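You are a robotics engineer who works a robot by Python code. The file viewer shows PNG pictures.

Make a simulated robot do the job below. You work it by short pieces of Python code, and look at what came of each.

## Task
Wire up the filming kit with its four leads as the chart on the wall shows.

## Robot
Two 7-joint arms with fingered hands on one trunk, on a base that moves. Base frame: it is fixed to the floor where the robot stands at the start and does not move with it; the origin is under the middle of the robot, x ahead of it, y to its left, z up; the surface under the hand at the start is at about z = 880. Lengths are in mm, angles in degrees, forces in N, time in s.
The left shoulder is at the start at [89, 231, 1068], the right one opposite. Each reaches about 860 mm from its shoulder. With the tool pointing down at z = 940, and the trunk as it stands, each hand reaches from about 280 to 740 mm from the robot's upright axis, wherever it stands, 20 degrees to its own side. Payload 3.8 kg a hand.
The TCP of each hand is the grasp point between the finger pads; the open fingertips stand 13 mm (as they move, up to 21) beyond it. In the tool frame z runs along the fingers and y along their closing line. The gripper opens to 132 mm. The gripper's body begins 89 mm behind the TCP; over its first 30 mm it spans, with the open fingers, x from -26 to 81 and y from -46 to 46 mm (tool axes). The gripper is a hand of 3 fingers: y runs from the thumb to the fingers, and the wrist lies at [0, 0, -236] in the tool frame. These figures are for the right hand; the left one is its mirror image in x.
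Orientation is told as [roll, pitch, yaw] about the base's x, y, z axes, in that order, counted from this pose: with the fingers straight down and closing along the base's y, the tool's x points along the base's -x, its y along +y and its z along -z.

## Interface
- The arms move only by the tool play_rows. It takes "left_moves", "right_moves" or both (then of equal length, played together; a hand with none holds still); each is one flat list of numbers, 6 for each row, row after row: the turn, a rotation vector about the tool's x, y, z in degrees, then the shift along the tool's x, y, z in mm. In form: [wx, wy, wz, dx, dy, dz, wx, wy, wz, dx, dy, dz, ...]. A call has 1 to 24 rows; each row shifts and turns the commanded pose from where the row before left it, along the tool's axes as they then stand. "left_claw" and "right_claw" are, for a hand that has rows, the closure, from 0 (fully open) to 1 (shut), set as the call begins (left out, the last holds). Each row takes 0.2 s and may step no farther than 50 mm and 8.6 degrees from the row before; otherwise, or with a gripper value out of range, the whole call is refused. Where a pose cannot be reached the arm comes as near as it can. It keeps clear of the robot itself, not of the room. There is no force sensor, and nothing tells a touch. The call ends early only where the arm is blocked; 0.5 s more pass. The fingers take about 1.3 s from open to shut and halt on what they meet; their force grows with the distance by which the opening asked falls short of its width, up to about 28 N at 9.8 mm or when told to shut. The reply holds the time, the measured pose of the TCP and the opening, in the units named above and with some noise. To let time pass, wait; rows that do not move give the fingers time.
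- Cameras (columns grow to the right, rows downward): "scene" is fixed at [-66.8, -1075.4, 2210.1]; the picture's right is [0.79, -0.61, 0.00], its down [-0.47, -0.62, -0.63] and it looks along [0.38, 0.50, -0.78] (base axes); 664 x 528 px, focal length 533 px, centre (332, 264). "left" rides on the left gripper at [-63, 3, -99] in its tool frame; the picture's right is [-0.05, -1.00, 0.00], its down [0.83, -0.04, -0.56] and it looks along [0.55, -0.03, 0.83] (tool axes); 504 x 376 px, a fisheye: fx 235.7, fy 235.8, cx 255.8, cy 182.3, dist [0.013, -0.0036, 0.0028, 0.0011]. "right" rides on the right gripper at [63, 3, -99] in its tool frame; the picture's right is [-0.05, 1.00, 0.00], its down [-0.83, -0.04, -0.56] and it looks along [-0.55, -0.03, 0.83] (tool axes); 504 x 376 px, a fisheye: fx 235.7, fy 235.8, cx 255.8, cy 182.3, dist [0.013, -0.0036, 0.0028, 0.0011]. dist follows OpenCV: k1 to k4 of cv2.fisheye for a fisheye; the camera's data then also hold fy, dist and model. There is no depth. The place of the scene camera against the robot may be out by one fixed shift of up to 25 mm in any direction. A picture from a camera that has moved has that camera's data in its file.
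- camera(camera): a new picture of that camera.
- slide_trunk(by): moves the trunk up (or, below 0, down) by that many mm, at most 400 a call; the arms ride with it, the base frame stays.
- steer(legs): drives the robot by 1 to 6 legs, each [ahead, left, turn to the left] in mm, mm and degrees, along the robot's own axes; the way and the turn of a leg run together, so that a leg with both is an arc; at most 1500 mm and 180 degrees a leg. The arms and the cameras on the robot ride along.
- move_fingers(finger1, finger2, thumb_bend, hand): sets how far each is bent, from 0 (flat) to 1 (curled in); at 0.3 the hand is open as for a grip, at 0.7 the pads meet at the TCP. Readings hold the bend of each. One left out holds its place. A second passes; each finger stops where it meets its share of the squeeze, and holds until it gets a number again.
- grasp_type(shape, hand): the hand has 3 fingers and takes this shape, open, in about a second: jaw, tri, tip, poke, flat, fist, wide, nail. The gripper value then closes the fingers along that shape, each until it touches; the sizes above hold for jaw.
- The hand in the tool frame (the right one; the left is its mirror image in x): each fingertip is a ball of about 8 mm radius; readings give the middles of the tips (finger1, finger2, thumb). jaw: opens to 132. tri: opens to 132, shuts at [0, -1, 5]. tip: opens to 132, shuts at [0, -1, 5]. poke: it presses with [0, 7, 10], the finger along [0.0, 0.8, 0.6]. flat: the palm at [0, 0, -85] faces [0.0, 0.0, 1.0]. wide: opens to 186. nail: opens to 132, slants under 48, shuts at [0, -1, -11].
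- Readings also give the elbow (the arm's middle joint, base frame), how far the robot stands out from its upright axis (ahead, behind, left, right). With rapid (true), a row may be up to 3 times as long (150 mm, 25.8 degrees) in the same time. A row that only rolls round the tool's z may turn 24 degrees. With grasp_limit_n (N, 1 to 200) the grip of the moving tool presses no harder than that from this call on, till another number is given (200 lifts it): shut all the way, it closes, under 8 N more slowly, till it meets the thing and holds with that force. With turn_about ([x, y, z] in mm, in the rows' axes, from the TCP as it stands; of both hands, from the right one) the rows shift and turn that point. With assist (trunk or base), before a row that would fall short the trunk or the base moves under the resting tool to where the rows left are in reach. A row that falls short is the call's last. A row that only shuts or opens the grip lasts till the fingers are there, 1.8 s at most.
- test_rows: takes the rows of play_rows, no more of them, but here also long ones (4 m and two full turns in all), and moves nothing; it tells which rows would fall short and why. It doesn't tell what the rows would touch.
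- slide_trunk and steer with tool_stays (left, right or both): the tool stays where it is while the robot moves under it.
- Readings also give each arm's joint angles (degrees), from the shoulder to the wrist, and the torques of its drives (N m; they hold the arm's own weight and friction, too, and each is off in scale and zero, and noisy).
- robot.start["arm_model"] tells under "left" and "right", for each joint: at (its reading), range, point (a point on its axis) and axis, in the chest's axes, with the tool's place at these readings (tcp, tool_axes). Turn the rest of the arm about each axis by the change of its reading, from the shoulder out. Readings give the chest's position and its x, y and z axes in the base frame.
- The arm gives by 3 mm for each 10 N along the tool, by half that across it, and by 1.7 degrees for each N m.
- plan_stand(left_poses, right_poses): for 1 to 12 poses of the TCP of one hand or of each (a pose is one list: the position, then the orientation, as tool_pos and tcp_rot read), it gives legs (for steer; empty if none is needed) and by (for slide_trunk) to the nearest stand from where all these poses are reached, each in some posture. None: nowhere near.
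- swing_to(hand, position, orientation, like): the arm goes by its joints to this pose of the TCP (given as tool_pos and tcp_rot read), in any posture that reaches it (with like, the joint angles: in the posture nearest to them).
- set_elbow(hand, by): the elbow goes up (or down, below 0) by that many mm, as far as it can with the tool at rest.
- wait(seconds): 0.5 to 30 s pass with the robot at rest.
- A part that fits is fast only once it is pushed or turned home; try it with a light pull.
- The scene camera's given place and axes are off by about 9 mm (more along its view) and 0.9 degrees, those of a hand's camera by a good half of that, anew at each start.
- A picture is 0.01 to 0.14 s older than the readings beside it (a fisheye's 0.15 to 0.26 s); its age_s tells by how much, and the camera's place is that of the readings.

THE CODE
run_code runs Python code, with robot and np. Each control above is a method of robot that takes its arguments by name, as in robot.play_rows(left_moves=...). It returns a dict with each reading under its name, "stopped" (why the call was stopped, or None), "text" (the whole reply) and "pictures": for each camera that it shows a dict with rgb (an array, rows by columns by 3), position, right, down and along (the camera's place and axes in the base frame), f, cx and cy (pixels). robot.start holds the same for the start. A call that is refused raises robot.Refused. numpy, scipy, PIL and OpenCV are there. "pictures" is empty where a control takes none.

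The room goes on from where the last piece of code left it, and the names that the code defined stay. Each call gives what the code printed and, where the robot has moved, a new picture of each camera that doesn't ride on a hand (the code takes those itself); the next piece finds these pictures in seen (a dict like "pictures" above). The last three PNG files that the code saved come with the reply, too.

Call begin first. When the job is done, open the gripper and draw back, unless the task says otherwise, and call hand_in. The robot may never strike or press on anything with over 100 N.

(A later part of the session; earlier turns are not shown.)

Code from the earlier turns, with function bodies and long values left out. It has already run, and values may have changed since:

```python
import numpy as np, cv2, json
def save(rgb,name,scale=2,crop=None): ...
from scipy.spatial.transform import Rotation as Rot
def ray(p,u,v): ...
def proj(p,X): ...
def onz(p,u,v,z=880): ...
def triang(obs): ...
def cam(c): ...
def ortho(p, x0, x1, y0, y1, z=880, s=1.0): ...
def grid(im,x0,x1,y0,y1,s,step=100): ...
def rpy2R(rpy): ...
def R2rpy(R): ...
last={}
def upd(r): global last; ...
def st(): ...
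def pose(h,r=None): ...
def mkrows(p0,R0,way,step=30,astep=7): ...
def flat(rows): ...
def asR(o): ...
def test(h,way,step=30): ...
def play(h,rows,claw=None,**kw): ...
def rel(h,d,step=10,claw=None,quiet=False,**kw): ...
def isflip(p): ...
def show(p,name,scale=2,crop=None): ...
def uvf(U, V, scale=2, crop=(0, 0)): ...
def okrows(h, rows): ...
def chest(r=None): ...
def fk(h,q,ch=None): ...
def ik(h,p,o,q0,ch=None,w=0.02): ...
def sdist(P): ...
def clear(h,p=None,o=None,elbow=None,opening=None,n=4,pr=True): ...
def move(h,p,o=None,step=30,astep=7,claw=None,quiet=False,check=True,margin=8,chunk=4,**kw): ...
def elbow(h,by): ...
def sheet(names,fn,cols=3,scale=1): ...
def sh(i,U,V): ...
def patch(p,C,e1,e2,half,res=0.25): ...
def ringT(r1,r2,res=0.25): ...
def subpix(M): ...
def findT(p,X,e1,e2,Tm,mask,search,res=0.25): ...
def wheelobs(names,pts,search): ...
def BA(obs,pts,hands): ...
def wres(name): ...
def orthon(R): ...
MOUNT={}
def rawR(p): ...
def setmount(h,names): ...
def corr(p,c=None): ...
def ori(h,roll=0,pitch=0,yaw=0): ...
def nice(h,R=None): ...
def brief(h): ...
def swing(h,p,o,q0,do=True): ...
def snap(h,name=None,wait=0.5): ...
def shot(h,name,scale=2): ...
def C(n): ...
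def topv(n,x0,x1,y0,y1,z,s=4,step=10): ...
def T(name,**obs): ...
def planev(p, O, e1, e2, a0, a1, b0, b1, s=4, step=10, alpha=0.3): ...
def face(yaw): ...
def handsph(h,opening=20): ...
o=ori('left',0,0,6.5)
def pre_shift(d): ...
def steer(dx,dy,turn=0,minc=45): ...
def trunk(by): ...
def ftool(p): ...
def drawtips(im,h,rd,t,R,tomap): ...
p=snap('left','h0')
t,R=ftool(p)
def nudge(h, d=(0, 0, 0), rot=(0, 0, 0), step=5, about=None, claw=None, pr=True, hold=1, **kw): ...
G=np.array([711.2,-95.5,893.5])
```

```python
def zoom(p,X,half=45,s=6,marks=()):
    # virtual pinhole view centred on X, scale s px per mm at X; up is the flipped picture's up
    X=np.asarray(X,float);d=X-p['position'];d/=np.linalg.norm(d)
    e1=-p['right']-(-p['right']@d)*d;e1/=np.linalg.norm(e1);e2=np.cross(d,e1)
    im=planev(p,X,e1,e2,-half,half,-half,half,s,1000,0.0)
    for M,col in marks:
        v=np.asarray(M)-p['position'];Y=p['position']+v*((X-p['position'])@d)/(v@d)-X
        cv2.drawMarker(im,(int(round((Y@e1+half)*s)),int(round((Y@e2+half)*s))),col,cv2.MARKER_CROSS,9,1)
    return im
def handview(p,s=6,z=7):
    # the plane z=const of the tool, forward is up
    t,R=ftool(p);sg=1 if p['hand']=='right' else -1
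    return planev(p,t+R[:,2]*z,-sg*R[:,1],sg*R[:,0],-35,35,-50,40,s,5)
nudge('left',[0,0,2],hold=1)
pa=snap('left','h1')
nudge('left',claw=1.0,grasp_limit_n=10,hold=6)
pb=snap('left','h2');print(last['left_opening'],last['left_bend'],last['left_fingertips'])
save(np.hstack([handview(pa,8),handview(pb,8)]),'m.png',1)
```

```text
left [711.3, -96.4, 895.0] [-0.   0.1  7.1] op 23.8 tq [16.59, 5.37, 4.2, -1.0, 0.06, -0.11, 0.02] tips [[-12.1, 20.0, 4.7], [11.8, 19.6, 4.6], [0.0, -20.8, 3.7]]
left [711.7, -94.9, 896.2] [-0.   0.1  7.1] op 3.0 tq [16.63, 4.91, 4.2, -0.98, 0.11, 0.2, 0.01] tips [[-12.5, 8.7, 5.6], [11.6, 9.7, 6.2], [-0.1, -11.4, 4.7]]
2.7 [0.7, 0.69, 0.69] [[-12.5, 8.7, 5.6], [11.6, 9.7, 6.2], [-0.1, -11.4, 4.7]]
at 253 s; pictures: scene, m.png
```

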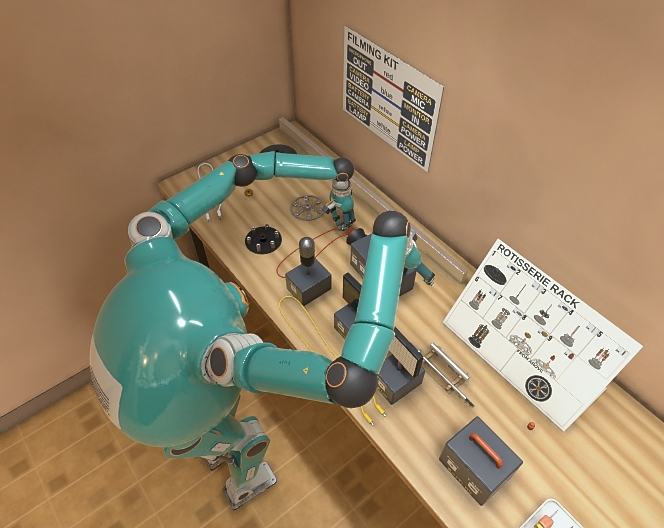

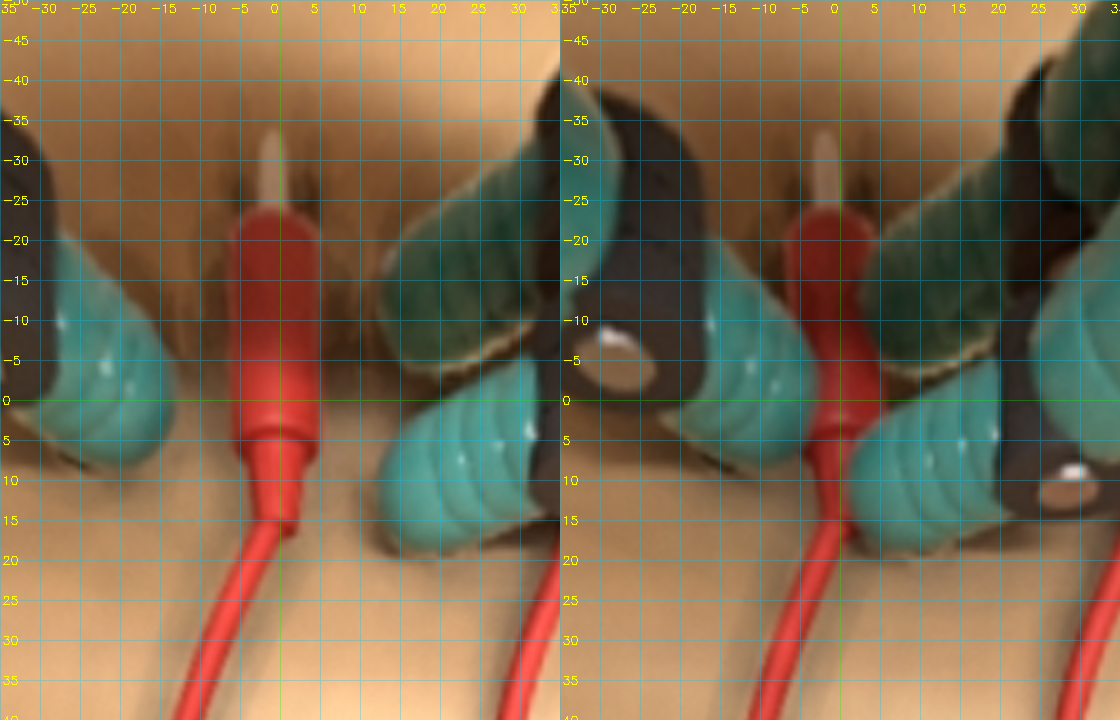

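```python
nudge('left',[0,0,6],step=2,hold=2)
pa=snap('left','h3')
nudge('left',[0,0,16],step=4,hold=2)
pb=snap('left','h4',1.5);print(last['left_opening'],last['left_bend'],last['left_fingertips'])
save(np.hstack([handview(pa,8),handview(pb,8)]),'m.png',1)
```

```text
left [711.3, -95.6, 900.4] [-0.   0.1  7.1] op 0.1 tq [17.55, 4.64, 4.23, -1.59, -0.04, -0.06, 0.03] tips [[-12.2, 4.8, 4.4], [12.1, 6.2, 3.9], [0.1, -6.2, 2.8]]
left [710.2, -94.9, 915.2] [0.  0.2 7.1] op 0.1 tq [18.61, 5.27, 4.89, -1.49, 0.04, 0.1, -0.01] tips [[-11.4, 2.9, 4.1], [11.8, 4.4, 3.8], [-0.4, -3.9, 1.6]]
0.1 [0.72, 0.72, 0.73] [[-11.4, 2.9, 4.1], [12.2, 2.0, 3.8], [-0.4, -3.9, 1.6]]
at 258 s; pictures: scene, m.png
```

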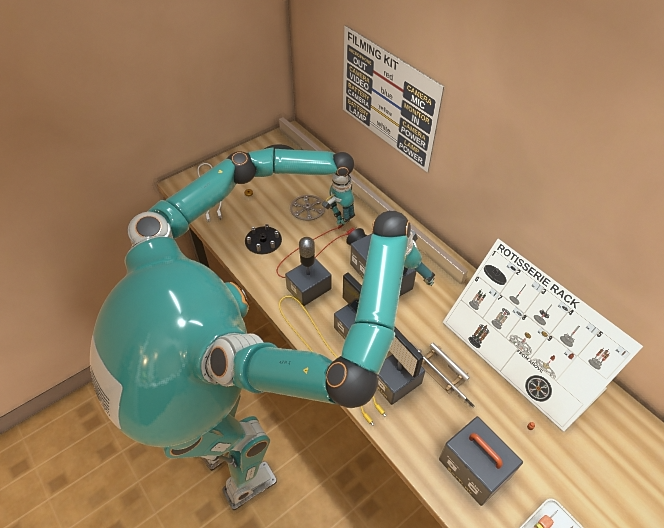

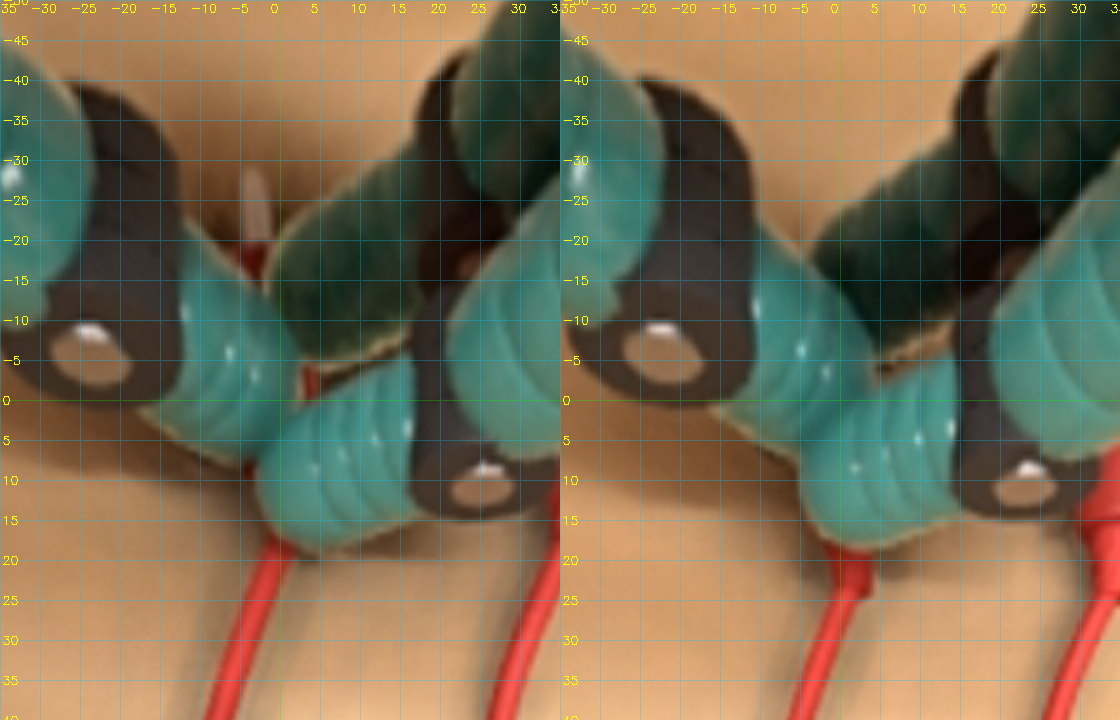

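```python
nudge('left',claw=0.82,grasp_limit_n=200,hold=4)
p=snap('left','h5');t,R=ftool(p);print(t)
nudge('left',np.array([716,-95.5,896.5])-t,step=5,hold=1)
nudge('left',claw=0.91,hold=4)
nudge('left',[0,24,0],step=4,hold=2)
nudge('left',claw=0.82,hold=4)
nudge('left',[0,0,30],step=10)
upd(robot.grasp_type(shape='nail',hand='left'))
nudge('left',claw=0.84,hold=6)
p=snap('left','h6');t,R=ftool(p);print(t,nice('left',R))
save(np.hstack([topv('h5',670,770,-150,-50,886.5,7,5),topv('h6',670,770,-150,-50,886.5,7,5)]),'m.png',1)
```

```text
left [710.3, -94.8, 915.1] [0.  0.2 7.1] op 24.4 tq [18.68, 5.09, 4.92, -1.5, 0.04, 0.08, 0.01] tips [[-12.0, 19.1, 4.3], [11.9, 19.7, 5.3], [-0.4, -20.9, 3.5]]
[710.8 -94.8 915.4]
left [716.5, -96.9, 895.8] [0.  0.2 7.1] op 24.4 tq [18.25, 5.51, 4.72, -1.34, -0.05, 0.18, -0.01] tips [[-12.0, 19.1, 4.3], [11.9, 19.7, 5.3], [-0.4, -20.9, 3.5]]
left [716.6, -96.7, 895.6] [0.  0.2 7.1] op 12.1 tq [18.69, 5.01, 4.73, -1.38, 0.04, 0.09, 0.0] tips [[-11.0, 14.3, 5.4], [12.3, 14.9, 5.0], [0.6, -14.0, 3.4]]
left [718.1, -71.5, 896.8] [0.  0.2 7.1] op 11.6 tq [18.25, 4.76, 4.93, -1.89, 0.03, 0.01, -0.03] tips [[-11.0, 14.3, 5.4], [12.3, 14.9, 5.0], [0.6, -14.0, 3.4]]
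left [718.1, -71.7, 896.7] [0.  0.2 7.1] op 22.9 tq [18.56, 5.25, 4.82, -1.6, 0.04, 0.09, 0.0] tips [[-12.1, 18.8, 5.9], [12.2, 20.0, 5.4], [0.4, -20.9, 3.8]]
left [716.9, -73.1, 927.7] [-0.   0.1  7.1] op 22.9 tq [18.38, 4.63, 4.89, -1.77, 0.08, 0.01, -0.05] tips [[-12.1, 18.8, 5.9], [12.2, 20.0, 5.4], [0.4, -20.9, 3.8]]
left [716.5, -72.3, 925.8] [0.  0.2 7.1] op 20.4 tq [18.56, 5.08, 4.87, -1.57, 0.03, 0.09, -0.01] tips [[-12.8, 19.2, -10.5], [11.7, 18.1, -10.9], [0.3, -20.2, -12.9]]
[716.8 -71.9 925.9] [0.  0.2 7.1]
at 272 s; pictures: scene, m.png
```

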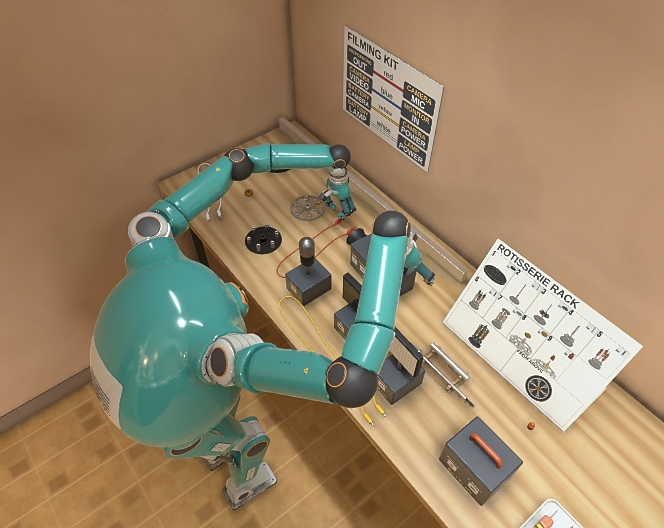

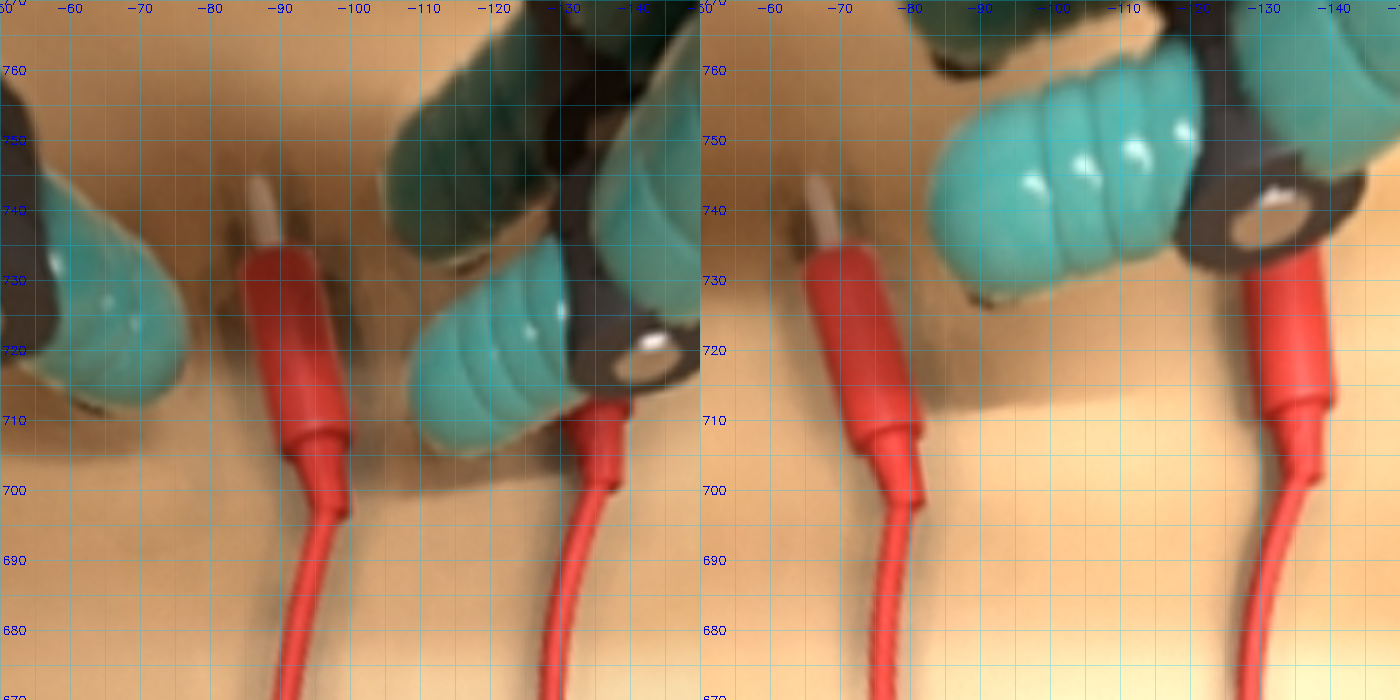

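```python
G=np.array([712.2,-75.5,879])
nudge('left',G+[0,0,14]-t,rot=[0,-0.2,8.4],step=8)
p=snap('left','h7');t,R=ftool(p);print(t)
nudge('left',G+[0,0,4]-t,step=4)
for i in range(3): nudge('left',[0,0,-2],hold=2)
p=snap('left','h8')
save(np.hstack([handview(C('h7'),8,ftool(C('h7'))[0][2]-887),handview(p,8,-8)]),'m.png',1)
```

```text
left [711.8, -75.4, 893.3] [-0.1 -0.5 15.6] op 20.4 tq [18.05, 4.67, 5.25, -1.65, 0.13, 0.02, 0.03] tips [[-12.8, 19.2, -10.5], [11.7, 18.1, -10.9], [0.3, -20.2, -12.9]]
[712.  -75.1 893.3]
left [712.5, -75.2, 881.9] [-0.1 -0.3 15.7] op 20.4 tq [18.53, 5.14, 5.03, -1.28, -0.02, 0.18, 0.04] tips [[-12.8, 19.2, -10.5], [11.7, 18.1, -10.9], [0.3, -20.2, -12.9]]
left [712.5, -75.4, 881.6] [-0.2 -0.3 15.7] op 20.4 tq [18.57, 5.13, 5.0, -1.43, 0.03, 0.1, 0.01] tips [[-12.8, 19.2, -10.5], [11.7, 18.1, -10.9], [0.3, -20.2, -12.9]]
left [712.8, -76.1, 878.8] [-0.2 -0.3 15.7] op 20.4 tq [18.5, 5.04, 5.0, -1.35, 0.03, 0.1, 0.0] tips [[-12.8, 19.2, -10.5], [11.7, 18.1, -10.9], [0.3, -20.2, -12.9]]
left [712.7, -76.3, 875.8] [-0.2 -0.3 15.6] op 20.4 tq [18.28, 5.04, 4.89, -1.41, 0.04, 0.11, 0.0] tips [[-12.8, 19.2, -10.5], [11.7, 18.1, -10.9], [0.3, -20.2, -12.9]]
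at 278 s; pictures: scene, m.png
```

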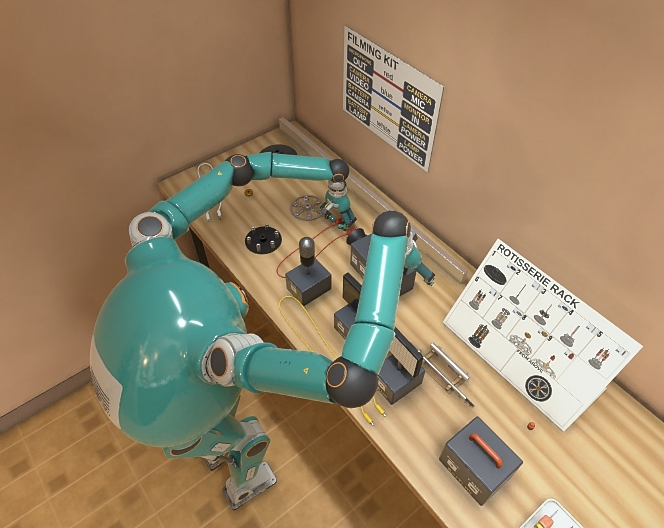

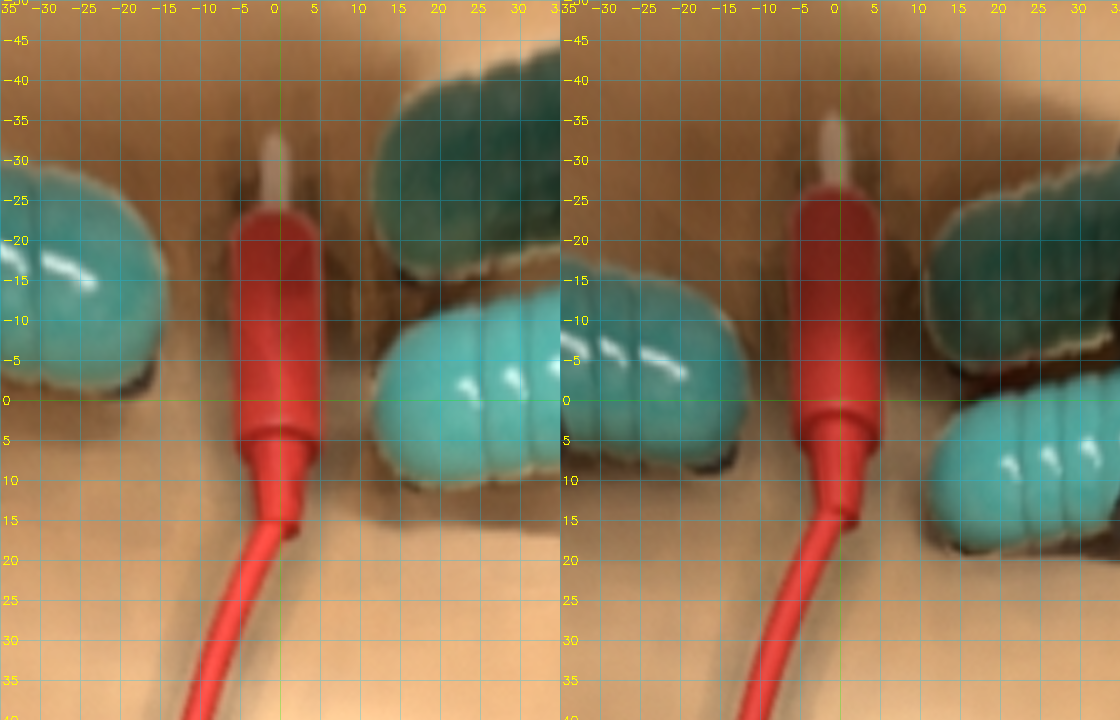

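```python
for i in range(3):
    nudge('left',[0,0,-1.5],hold=2)
    if last['left_joint torques'][0]<17.3: break
```

```text
left [712.7, -76.3, 875.6] [-0.2 -0.3 15.7] op 20.5 tq [17.23, 4.39, 4.46, -1.48, 0.08, -0.01, -0.02] tips [[-12.8, 19.2, -10.5], [11.7, 18.1, -10.9], [0.3, -20.2, -12.9]]
at 278 s; pictures: scene
```

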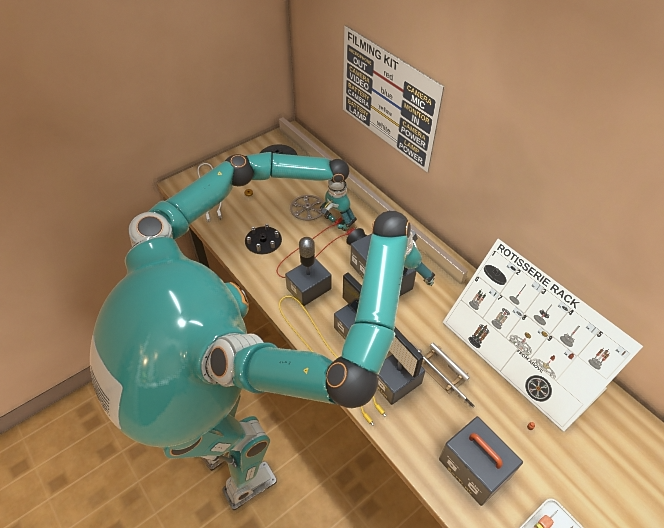

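```python
nudge('left',claw=1.0,grasp_limit_n=5,hold=1)
pa=snap('left','h9');print(last['left_opening'],last['left_bend'],last['left_fingertips'])
nudge('left',[0,0,24],step=8,hold=2)
pb=snap('left','h10',1.5);print(last['left_opening'],last['left_bend'],last['left_fingertips'])
save(np.hstack([handview(pa,8,-9),handview(pb,8,-9)]),'m.png',1)
```

```text
left [712.6, -76.6, 875.8] [-0.2 -0.3 15.6] op 6.6 tq [16.99, 5.02, 4.2, -1.43, -0.04, 0.0, 0.01] tips [[-12.0, 9.7, -9.5], [11.8, 11.0, -9.8], [0.1, -14.3, -12.0]]
7.1 [0.74, 0.73, 0.57] [[-12.2, 10.1, -11.0], [11.7, 10.8, -10.9], [0.1, -13.2, -11.8]]
left [713.7, -75.7, 901.3] [-0.2 -0.3 15.6] op 6.5 tq [18.84, 4.93, 5.03, -1.81, 0.02, 0.06, -0.01] tips [[-12.2, 10.1, -11.0], [11.7, 10.8, -10.9], [0.1, -13.2, -11.8]]
6.5 [0.74, 0.73, 0.57] [[-12.2, 10.1, -11.0], [11.7, 10.8, -10.9], [0.1, -13.2, -11.8]]
at 282 s; pictures: scene, m.png
```

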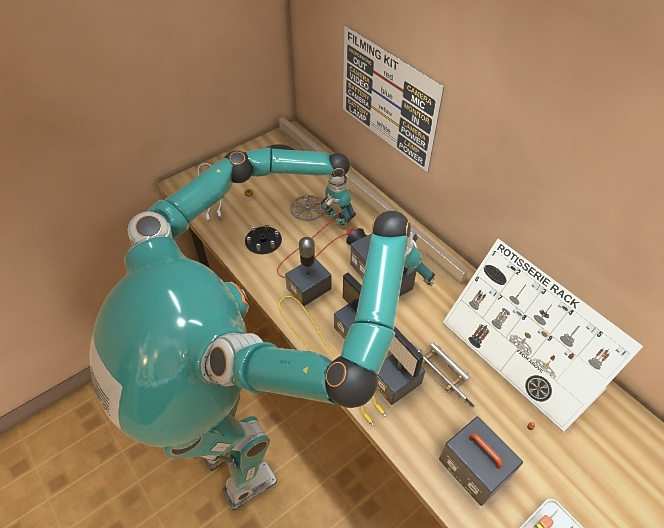

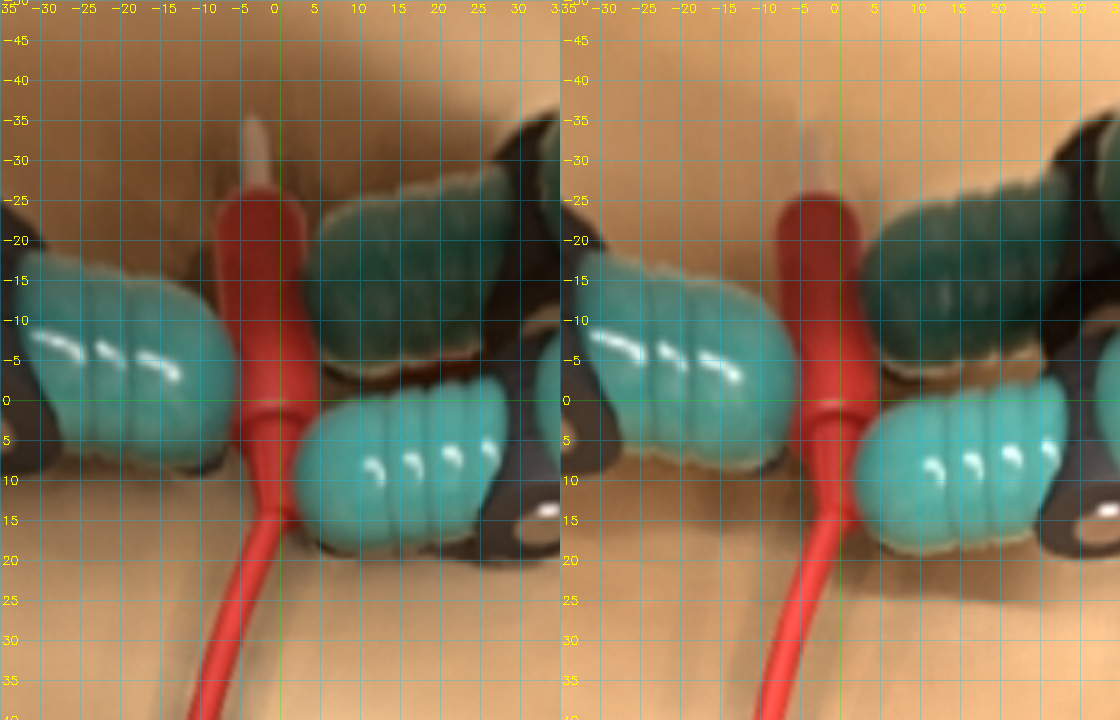

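```python
nudge('left',claw=1.0,grasp_limit_n=10,hold=2)
pa=snap('left','h11',1);print(last['left_opening'],last['left_bend'],last['left_fingertips'])
pb=snap('left','h12',5);print(last['left_opening'],last['left_bend'],last['left_fingertips'])
save(np.hstack([handview(pa,8,-9),handview(pb,8,-9)]),'m.png',1)
```

```text
left [713.8, -75.6, 901.2] [-0.2 -0.3 15.6] op 4.9 tq [18.54, 5.24, 4.99, -1.52, 0.04, 0.1, 0.0] tips [[-12.3, 10.1, -11.0], [11.7, 10.8, -10.9], [0.1, -13.2, -11.8]]
4.9 [0.74, 0.74, 0.89] [[-12.3, 10.1, -11.0], [11.7, 10.8, -10.9], [0.1, -13.2, -11.8]]
4.9 [0.74, 0.74, 0.89] [[-12.3, 10.1, -11.0], [11.7, 10.8, -10.9], [0.1, -13.2, -11.8]]
at 289 s; pictures: scene, m.png
```

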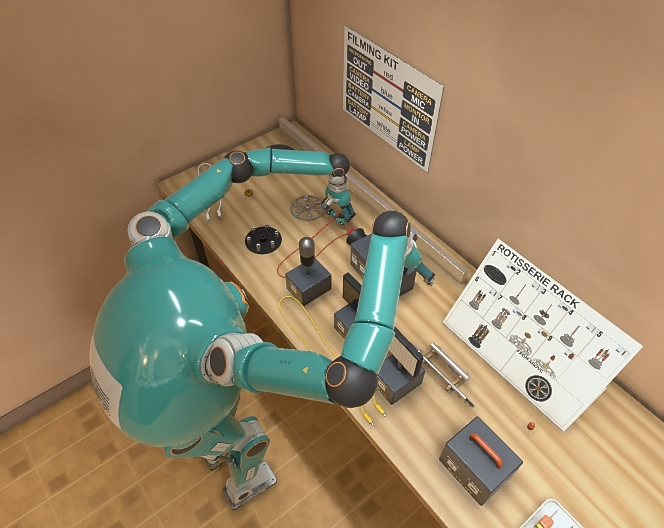

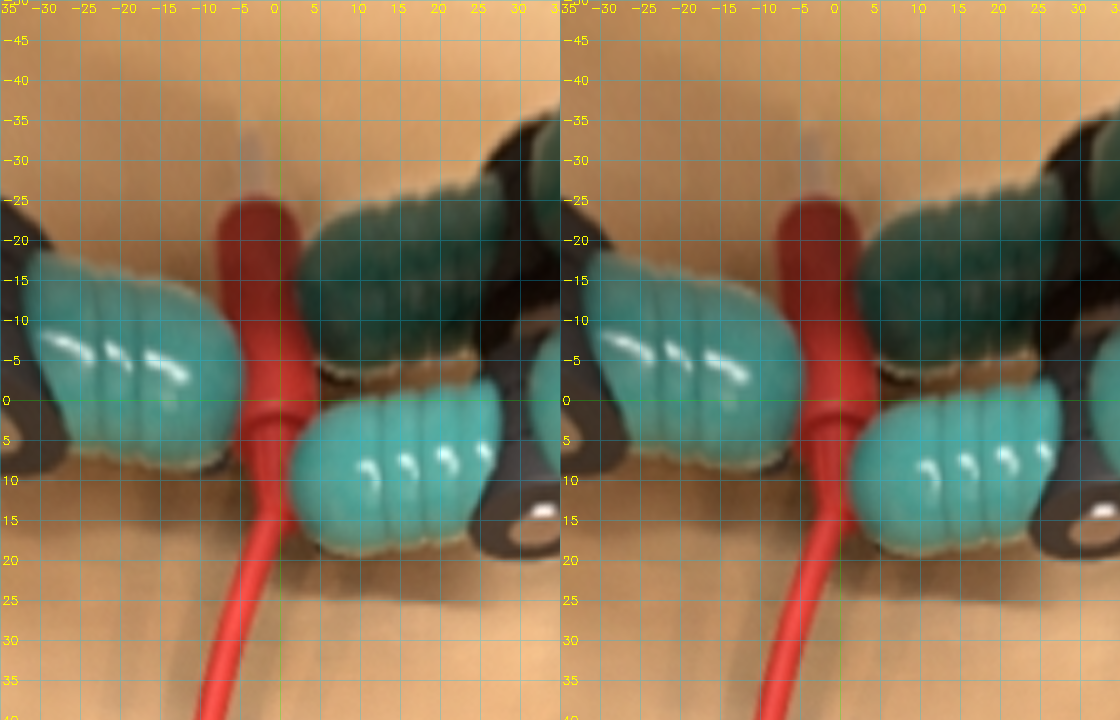

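```python
def handsph(h,opening=20):
    s=1 if h=='right' else -1;L=[];o=opening/2+8
    nail=last[h+'_shape']=='nail' and opening<48
    for x,sg in [(12,1),(-12,1),(0,-1)]:
        if nail: P=[(o,-11.5),(o+21,-18.5),(49+0.42*o,-48),(29,-90)]
        else: P=[(o,4.5),(o+14,-12),(min(70,max(44,36+0.6*o)),-45),(29,-90)]
        for i in range(3):
            for t in(0,.33,.66): L.append(('tip' if i==0 else 'fing',[x,sg*(P[i][0]+t*(P[i+1][0]-P[i][0])),P[i][1]+t*(P[i+1][1]-P[i][1])],8 if i==0 else 9))
    for z in(-112,-135):
        for y in(-19,19):L.append(('body',[0,y,z],27))
    L+=[('body',[0,0,-165],31),('body',[0,0,-195],34),('wrist',[0,0,-236],44),('hcam',[s*67,3,-118],16),('hcam',[s*45,0,-127],13),('hbox',[-s*35,0,-120],16)]
    return L
SOCK={'MIC':(np.array([633.3,-264.8,924.3]),-4.3),'POWER':(np.array([626.5,-354.7,924.3]),-4.3),'VIDEO':(np.array([623.1,-400.0,924.3]),-4.3),
      'OUT':(np.array([421.8,-242.2,923.8]),0.),'IN':(np.array([453.8,-432.4,922.9]),0.),'LAMP':(np.array([429.8,-639.5,922.]),0.)}
move('left',[700,-78,935],ori('left',0,0,15),step=15)
move('left',[600,-140,935],ori('left',0,4,-8),step=15)
move('left',[590,-200,930],ori('left',0,4,-8),step=15)
move('left',[590,-260,920],ori('left',0,3,-8),step=12)
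shot('left','i0')
```

```text
left pos [697.3, -78.0, 933.2] ori [ 0.3 -0.1 15.1] open 4.9 q [110.3, 45.3, -86.1, 59.4, 102.0, -85.6, -38.0] elb [445.6, 80.2, 1187.7] t 290.2
 clear [(50, ('fing', 'lens')), (76, ('tip', 'lens')), (97, ('body', 'lens'))]
left pos [600.5, -140.5, 935.2] ori [-0.4  4.2 -8.2] open 4.9 q [110.9, 49.1, -84.0, 84.1, 103.8, -86.3, -40.4] elb [435.7, 95.7, 1196.3] t 292.2
 clear [(40, ('fing', 'lens')), (43, ('tip', 'lens')), (46, ('fing', 'cam'))]
left pos [591.6, -200.5, 931.4] ori [ 0.1  4.  -8. ] open 4.9 q [113.6, 41.2, -85.0, 81.4, 104.4, -85.6, -34.9] elb [451.9, 49.3, 1196.9] t 293.6
 clear [(27, ('fing', 'cam')), (31, ('tip', 'cam')), (32, ('hcam', 'mic'))]
left pos [590.4, -260.3, 920.7] ori [-0.1  3.2 -8. ] open 4.9 q [114.8, 31.9, -85.5, 75.1, 103.5, -84.1, -31.9] elb [456.6, -1.4, 1187.9] t 295.7
 clear [(15, ('hcam', 'mic')), (23, ('fing', 'cam')), (24, ('tip', 'cam'))]
at 296 s; pictures: scene, i0.png
```

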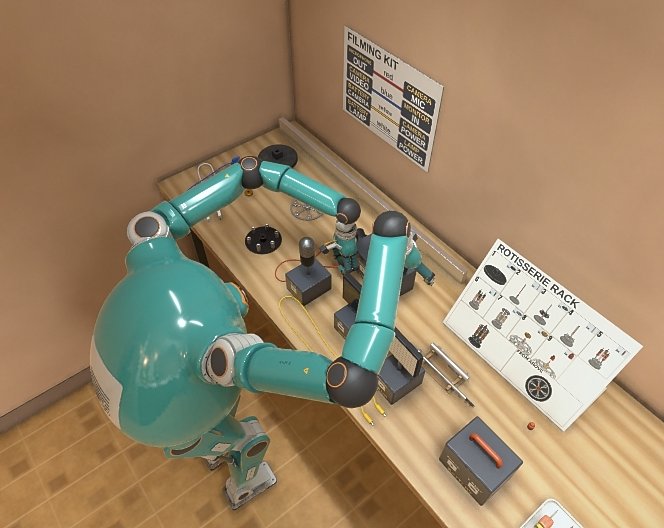

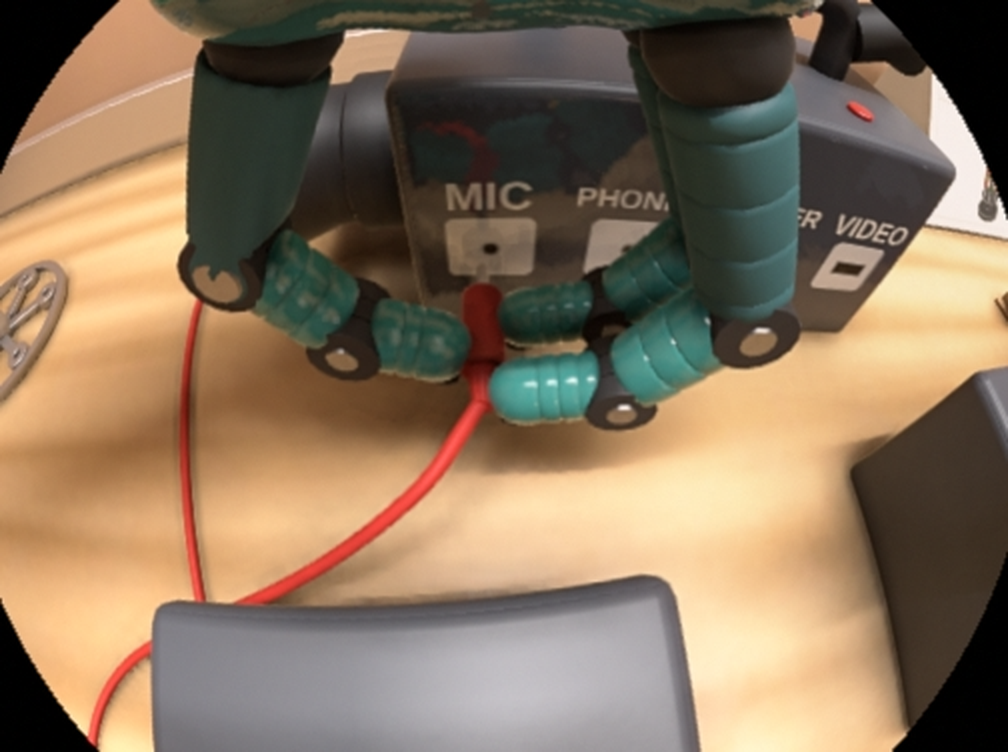

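```python
o=ori('right',0,-50,85);P=np.array([600,-415,1045.])
print(ik('right',P,o,last['right_joint angles']));clear('right',P,o,False,70)
move('right',[600,-450,1180],ori('right',0,-40,60),claw=0.45)
move('right',[600,-415,1130],o)
move('right',P,o,step=20);shot('right','i1')
```

```text
(array([  68. ,   63.6,  -19.8,   93.1,  112.9,  -82.5, -134.2]), np.float64(0.0006200061008225672), array([ 346. , -720.5, 1066.5]))
 clear [(9, ('fing', 'screen')), (15, ('tip', 'finder')), (17, ('fing', 'finder')), (22, ('tip', 'screen'))]
right pos [602.3, -450.7, 1180.4] ori [ -0.2 -40.2  59.9] open 72.2 q [136.0, 88.7, -94.0, 97.5, 131.6, -64.3, -114.6] elb [280.0, -736.5, 1290.4] t 298.4
 clear [(97, ('tip', 'screen')), (102, ('fing', 'screen')), (121, ('hcam', 'lamppanel'))]
right pos [598.4, -414.5, 1130.6] ori [  0.4 -50.1  84.7] open 72.2 q [118.3, 83.3, -86.4, 90.1, 150.5, -65.5, -150.7] elb [317.3, -728.8, 1250.1] t 299.7
 clear [(50, ('tip', 'screen')), (51, ('fing', 'screen')), (86, ('hcam', 'lamppanel'))]
right pos [600.0, -416.1, 1044.0] ori [  0.2 -50.   85.1] open 72.2 q [94.8, 81.4, -67.6, 93.9, 140.2, -61.7, -150.9] elb [324.8, -740.9, 1185.0] t 301.8
 clear [(8, ('fing', 'screen')), (14, ('tip', 'finder')), (16, ('fing', 'finder'))]
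at 302 s; pictures: scene, i1.png
```

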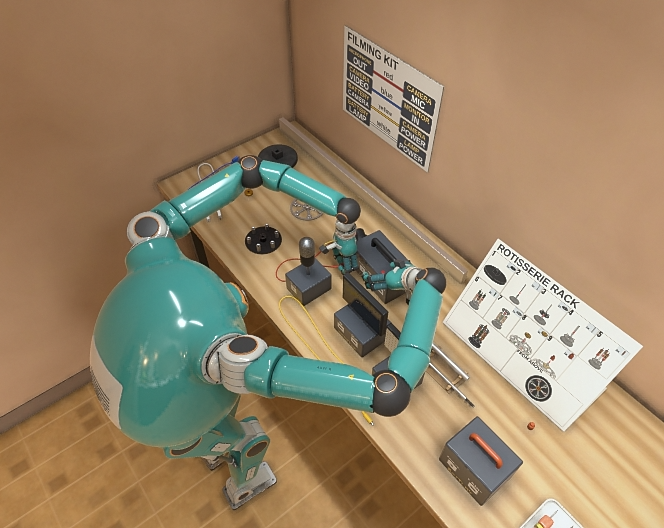

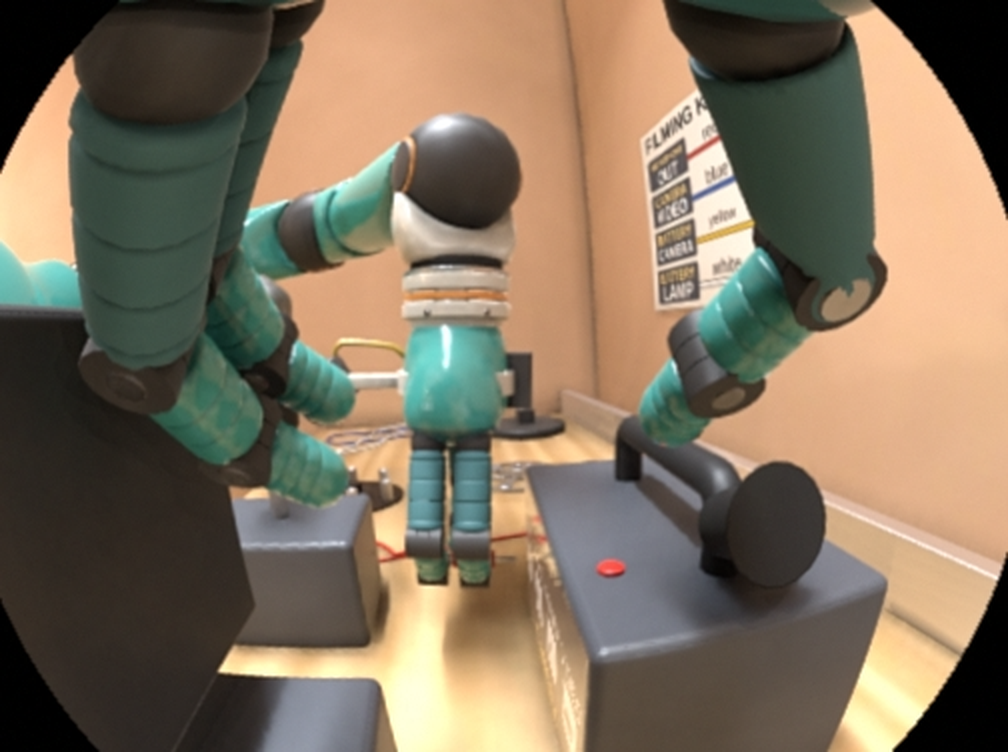

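```python
def zoom(p,X,half=25,s=12,marks=(),lines=(),gain=True):
    X=np.asarray(X,float);d=X-p['position'];d/=np.linalg.norm(d)
    e1=-p['right']-(-p['right']@d)*d;e1/=np.linalg.norm(e1);e2=np.cross(d,e1)
    im=planev(p,X,e1,e2,-half,half,-half,half,s,5,0.0)
    if gain:
        lo,hi=np.percentile(im,[0.5,99.5]);im=np.clip((im.astype(float)-lo)*255/(hi-lo),0,255).astype(np.uint8)
    def px(M):
        v=np.asarray(M)-p['position'];Y=p['position']+v*((X-p['position'])@d)/(v@d)-X
        return np.array([(Y@e1+half)*s,(Y@e2+half)*s])
    for L,col in lines:
        cv2.polylines(im,[np.round([px(M)*16 for M in L]).astype(np.int32)],False,col,1,cv2.LINE_AA,4)
    for M,col in marks: cv2.drawMarker(im,tuple(int(round(x)) for x in px(M)),col,cv2.MARKER_CROSS,9,1)
    def back(U,V): return proj(p,X+(U/s-half)*e1+(V/s-half)*e2)
    return im,back
def platelines(S,yaw):
    n,e1,e2=face(yaw);return [([S+a*13.6*e1+b*12.3*e2 for a,b in[(-1,-1),(1,-1),(1,1),(-1,1),(-1,-1)]],(0,255,255))]
def circ(Cc,u,v,r): return [Cc+r*(np.cos(a)*u+np.sin(a)*v) for a in np.linspace(0,2*np.pi,25)]
PL={'red':dict(pin=14,rp=1.75,rb=5.25,L=26)}
def pluglines(tip,ax,kind='red',wide=None):
    m=PL[kind];ax=ax/np.linalg.norm(ax)
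    u=np.cross([0,0,1],ax) if wide is None else wide-(wide@ax)*ax
    u=u/np.linalg.norm(u);v=np.cross(ax,u);col=(0,255,0)
    if 'rp' in m: return [(circ(tip,u,v,m['rp']),col),(circ(tip-ax*m['pin'],u,v,m['rb']),col),(circ(tip-ax*(m['pin']+m['L']),u,v,m['rb']),col),(circ(tip-ax*(m['pin']+m['L']+10),u,v,2.6),col)]
    def rect(c,w,h): return [c+a*w/2*u+b*h/2*v for a,b in[(-1,-1),(1,-1),(1,1),(-1,1),(-1,-1)]]
    return [(rect(tip,*m['sh']),col),(rect(tip-ax*m['pin'],*m['bd']),col),(rect(tip-ax*(m['pin']+m['L']),*m['bd']),col),(circ(tip-ax*(m['pin']+m['L']+10),u,v,2.6),col)]
# plug in the holding tool's frame
HOLD={'left':dict(kind='red',tip=np.array([35.5,-3.4,-8.]),ax=np.array([1,-0.06,0.]),wide=np.array([0,1.,0]))}
def plugworld(h,p):
    t,R=ftool(p);H=HOLD[h];return t+R@H['tip'],R@H['ax']/np.linalg.norm(H['ax']),R@H['wide']
def two(h,sock,pa,pb=None,half=32,s=11,over=True,fn='m.png',back=12):
    S,yaw=SOCK[sock];tip,ax,wd=plugworld(h,pa);ims=[];B=[]
    for p in[pa,pb]:
        if p is None: continue
        L=platelines(S,yaw)+pluglines(tip,ax,HOLD[h]['kind'],wd) if over else ()
        im,b=zoom(p,tip-ax*back,half,s,[(S,(0,255,255))] if over else (),L);ims.append(im);B.append(b)
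    save(np.hstack(ims),fn,1);print('tip',tip,'ax',np.round(ax,3).tolist());return B
pa=snap('left','i2');pb=snap('right','i3',0)
B=two('left','MIC',pa,pb);B=two('left','MIC',pa,pb,over=False,fn='m2.png')
```

```text
tip [ 625.7 -261.6  926. ] ax [0.995, -0.081, -0.052]
tip [ 625.7 -261.6  926. ] ax [0.995, -0.081, -0.052]
at 303 s; pictures: scene, m.png, m2.png
```

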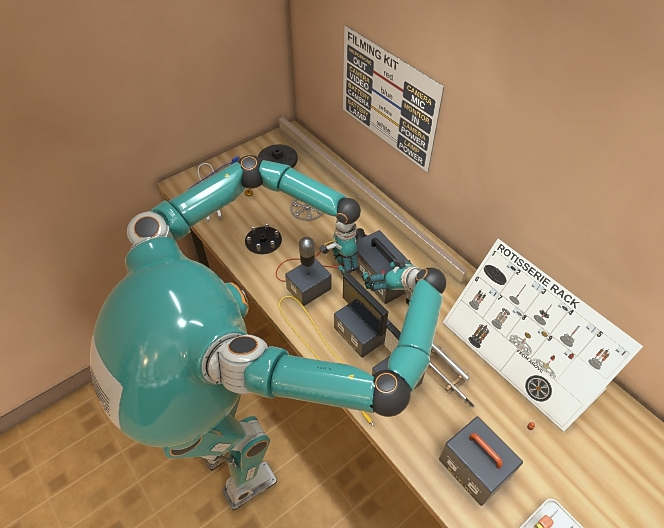

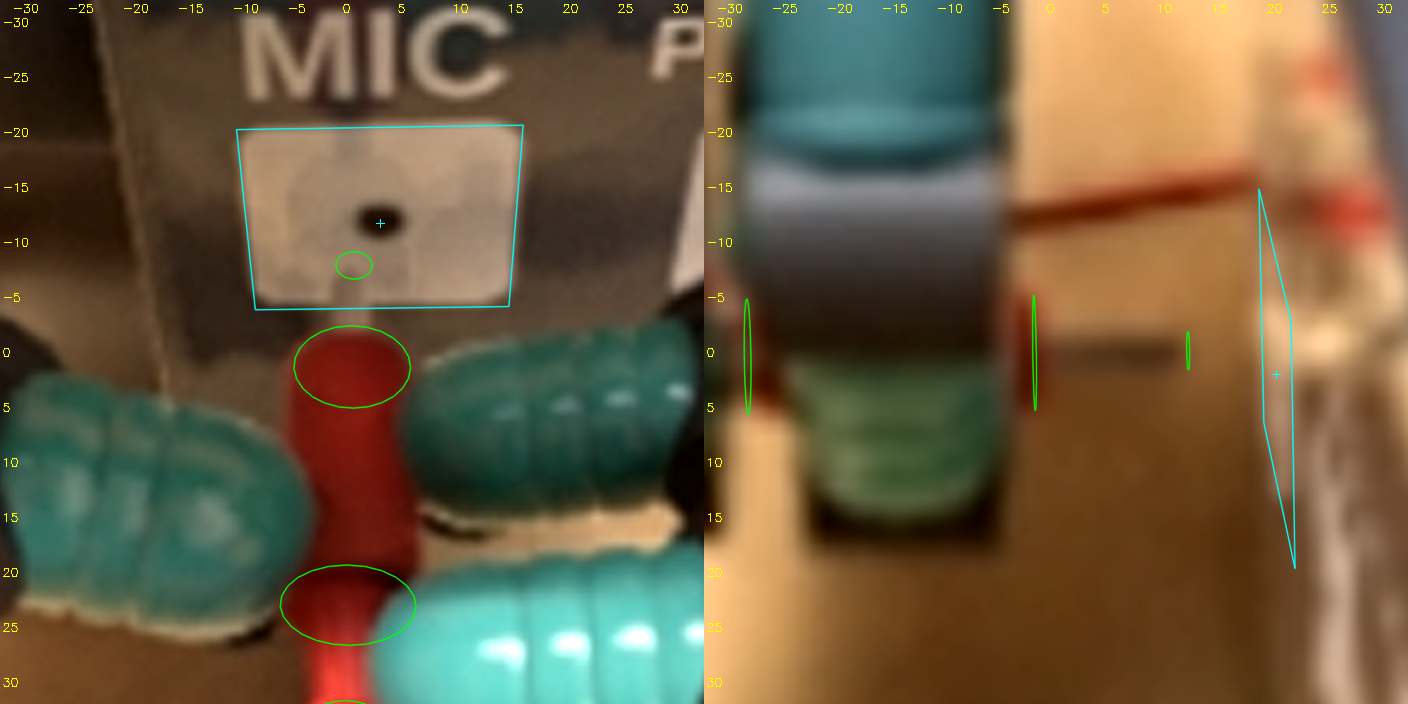

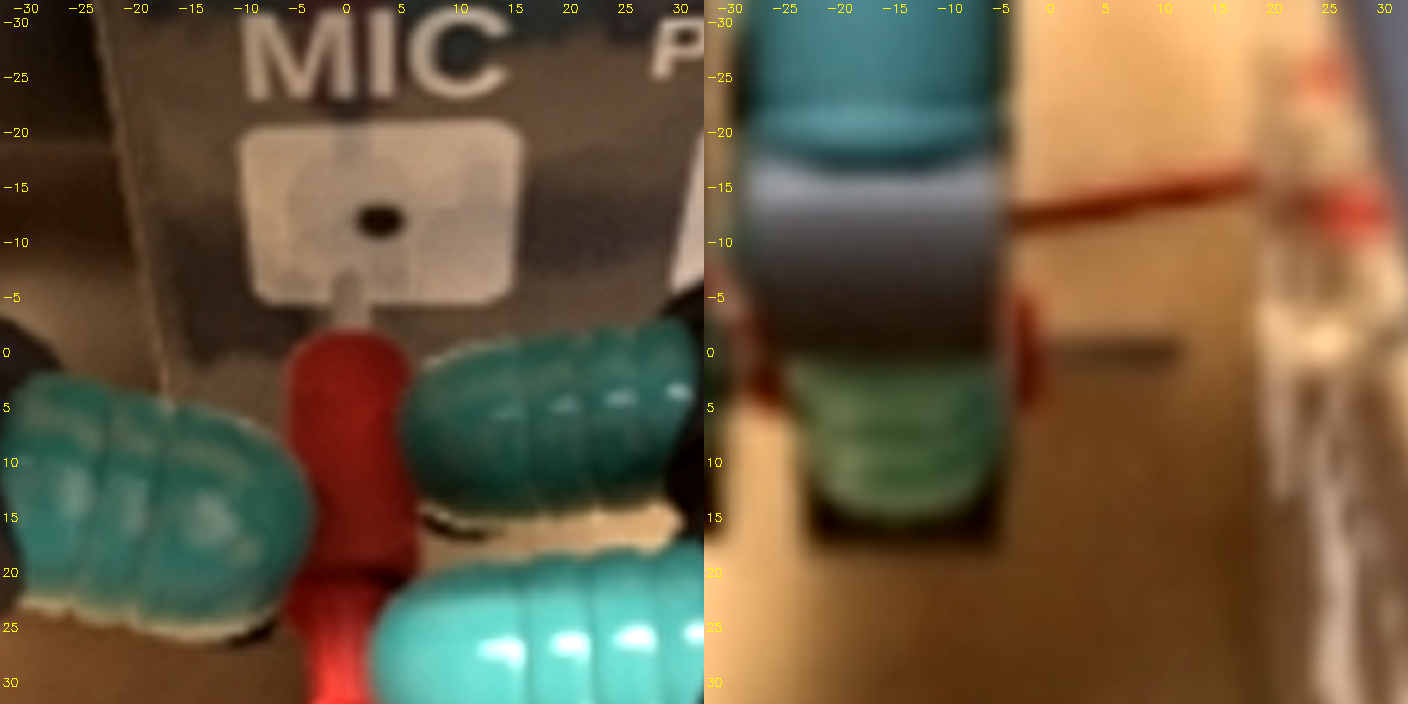

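```python
def jac(h,P):
    q=np.array(last[h+'_joint angles']);p0,R0,_=fk(h,q);l=R0.T@(np.asarray(P)-pose(h)[0]);J=[]
    for i in range(7):
        d=np.zeros(7);d[i]=0.01;p1,R1,_=fk(h,q+d);J.append(((p1+R1@l)-(p0+R0@l))/np.radians(0.01)/1000)
    return np.array(J)
TQ0={}
def tare(h,n=3):
    T=[]
    for i in range(n): upd(robot.wait(seconds=0.5));T.append(last[h+'_joint torques'])
    TQ0[h]=np.mean(T,0)
def force(h):
    # force the hand exerts on the world (N, base axes)
    J=jac(h,pose(h)[0]);w=1/np.array([.4,.4,.2,.3,.06,.08,.05])
    return np.linalg.lstsq(J*w[:,None],(np.array(last[h+'_joint torques'])-TQ0[h])*w,rcond=None)[0]
def align(h,sock,pa,gap,pitch=0,off=(0,0,0),roll=None,step=3):
    S,yaw=SOCK[sock];n,e1,e2=face(yaw);tip,ax,wd=plugworld(h,pa)
    tgt=n*np.cos(np.radians(pitch))+e2*np.sin(np.radians(pitch))
    c=np.cross(ax,tgt);rv=c/max(1e-9,np.linalg.norm(c))*np.degrees(np.arcsin(np.linalg.norm(c)))
    if roll is not None:
        w2=Rot.from_rotvec(np.radians(rv)).apply(wd);w2=w2*np.sign(w2@e1)
        cur=np.degrees(np.arctan2(w2@e2,w2@e1));rv=np.degrees((Rot.from_rotvec(np.radians(roll-cur)*tgt)*Rot.from_rotvec(np.radians(rv))).as_rotvec())
    d=S-gap*n+np.asarray(off,float)-tip;print('shift',d,'turn',rv)
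    t,R=ftool(pa);nudge(h,d,rv,step=step,about=pose(h)[0]+(tip-t),hold=2,pr=False)
HOLD['left']['tip']=np.array([35.3,-3.6,-7.8])
align('left','MIC',pa,3)
pa=snap('left','i4');pb=snap('right','i5',0)
B=two('left','MIC',pa,pb,half=25,s=13)
```

```text
shift [ 4.7 -3.2 -1.5] turn [-0.2 -3.   0.3]
tip [ 630.2 -264.1  923.2] ax [0.997, -0.074, -0.002]
at 304 s; pictures: scene, m.png
```

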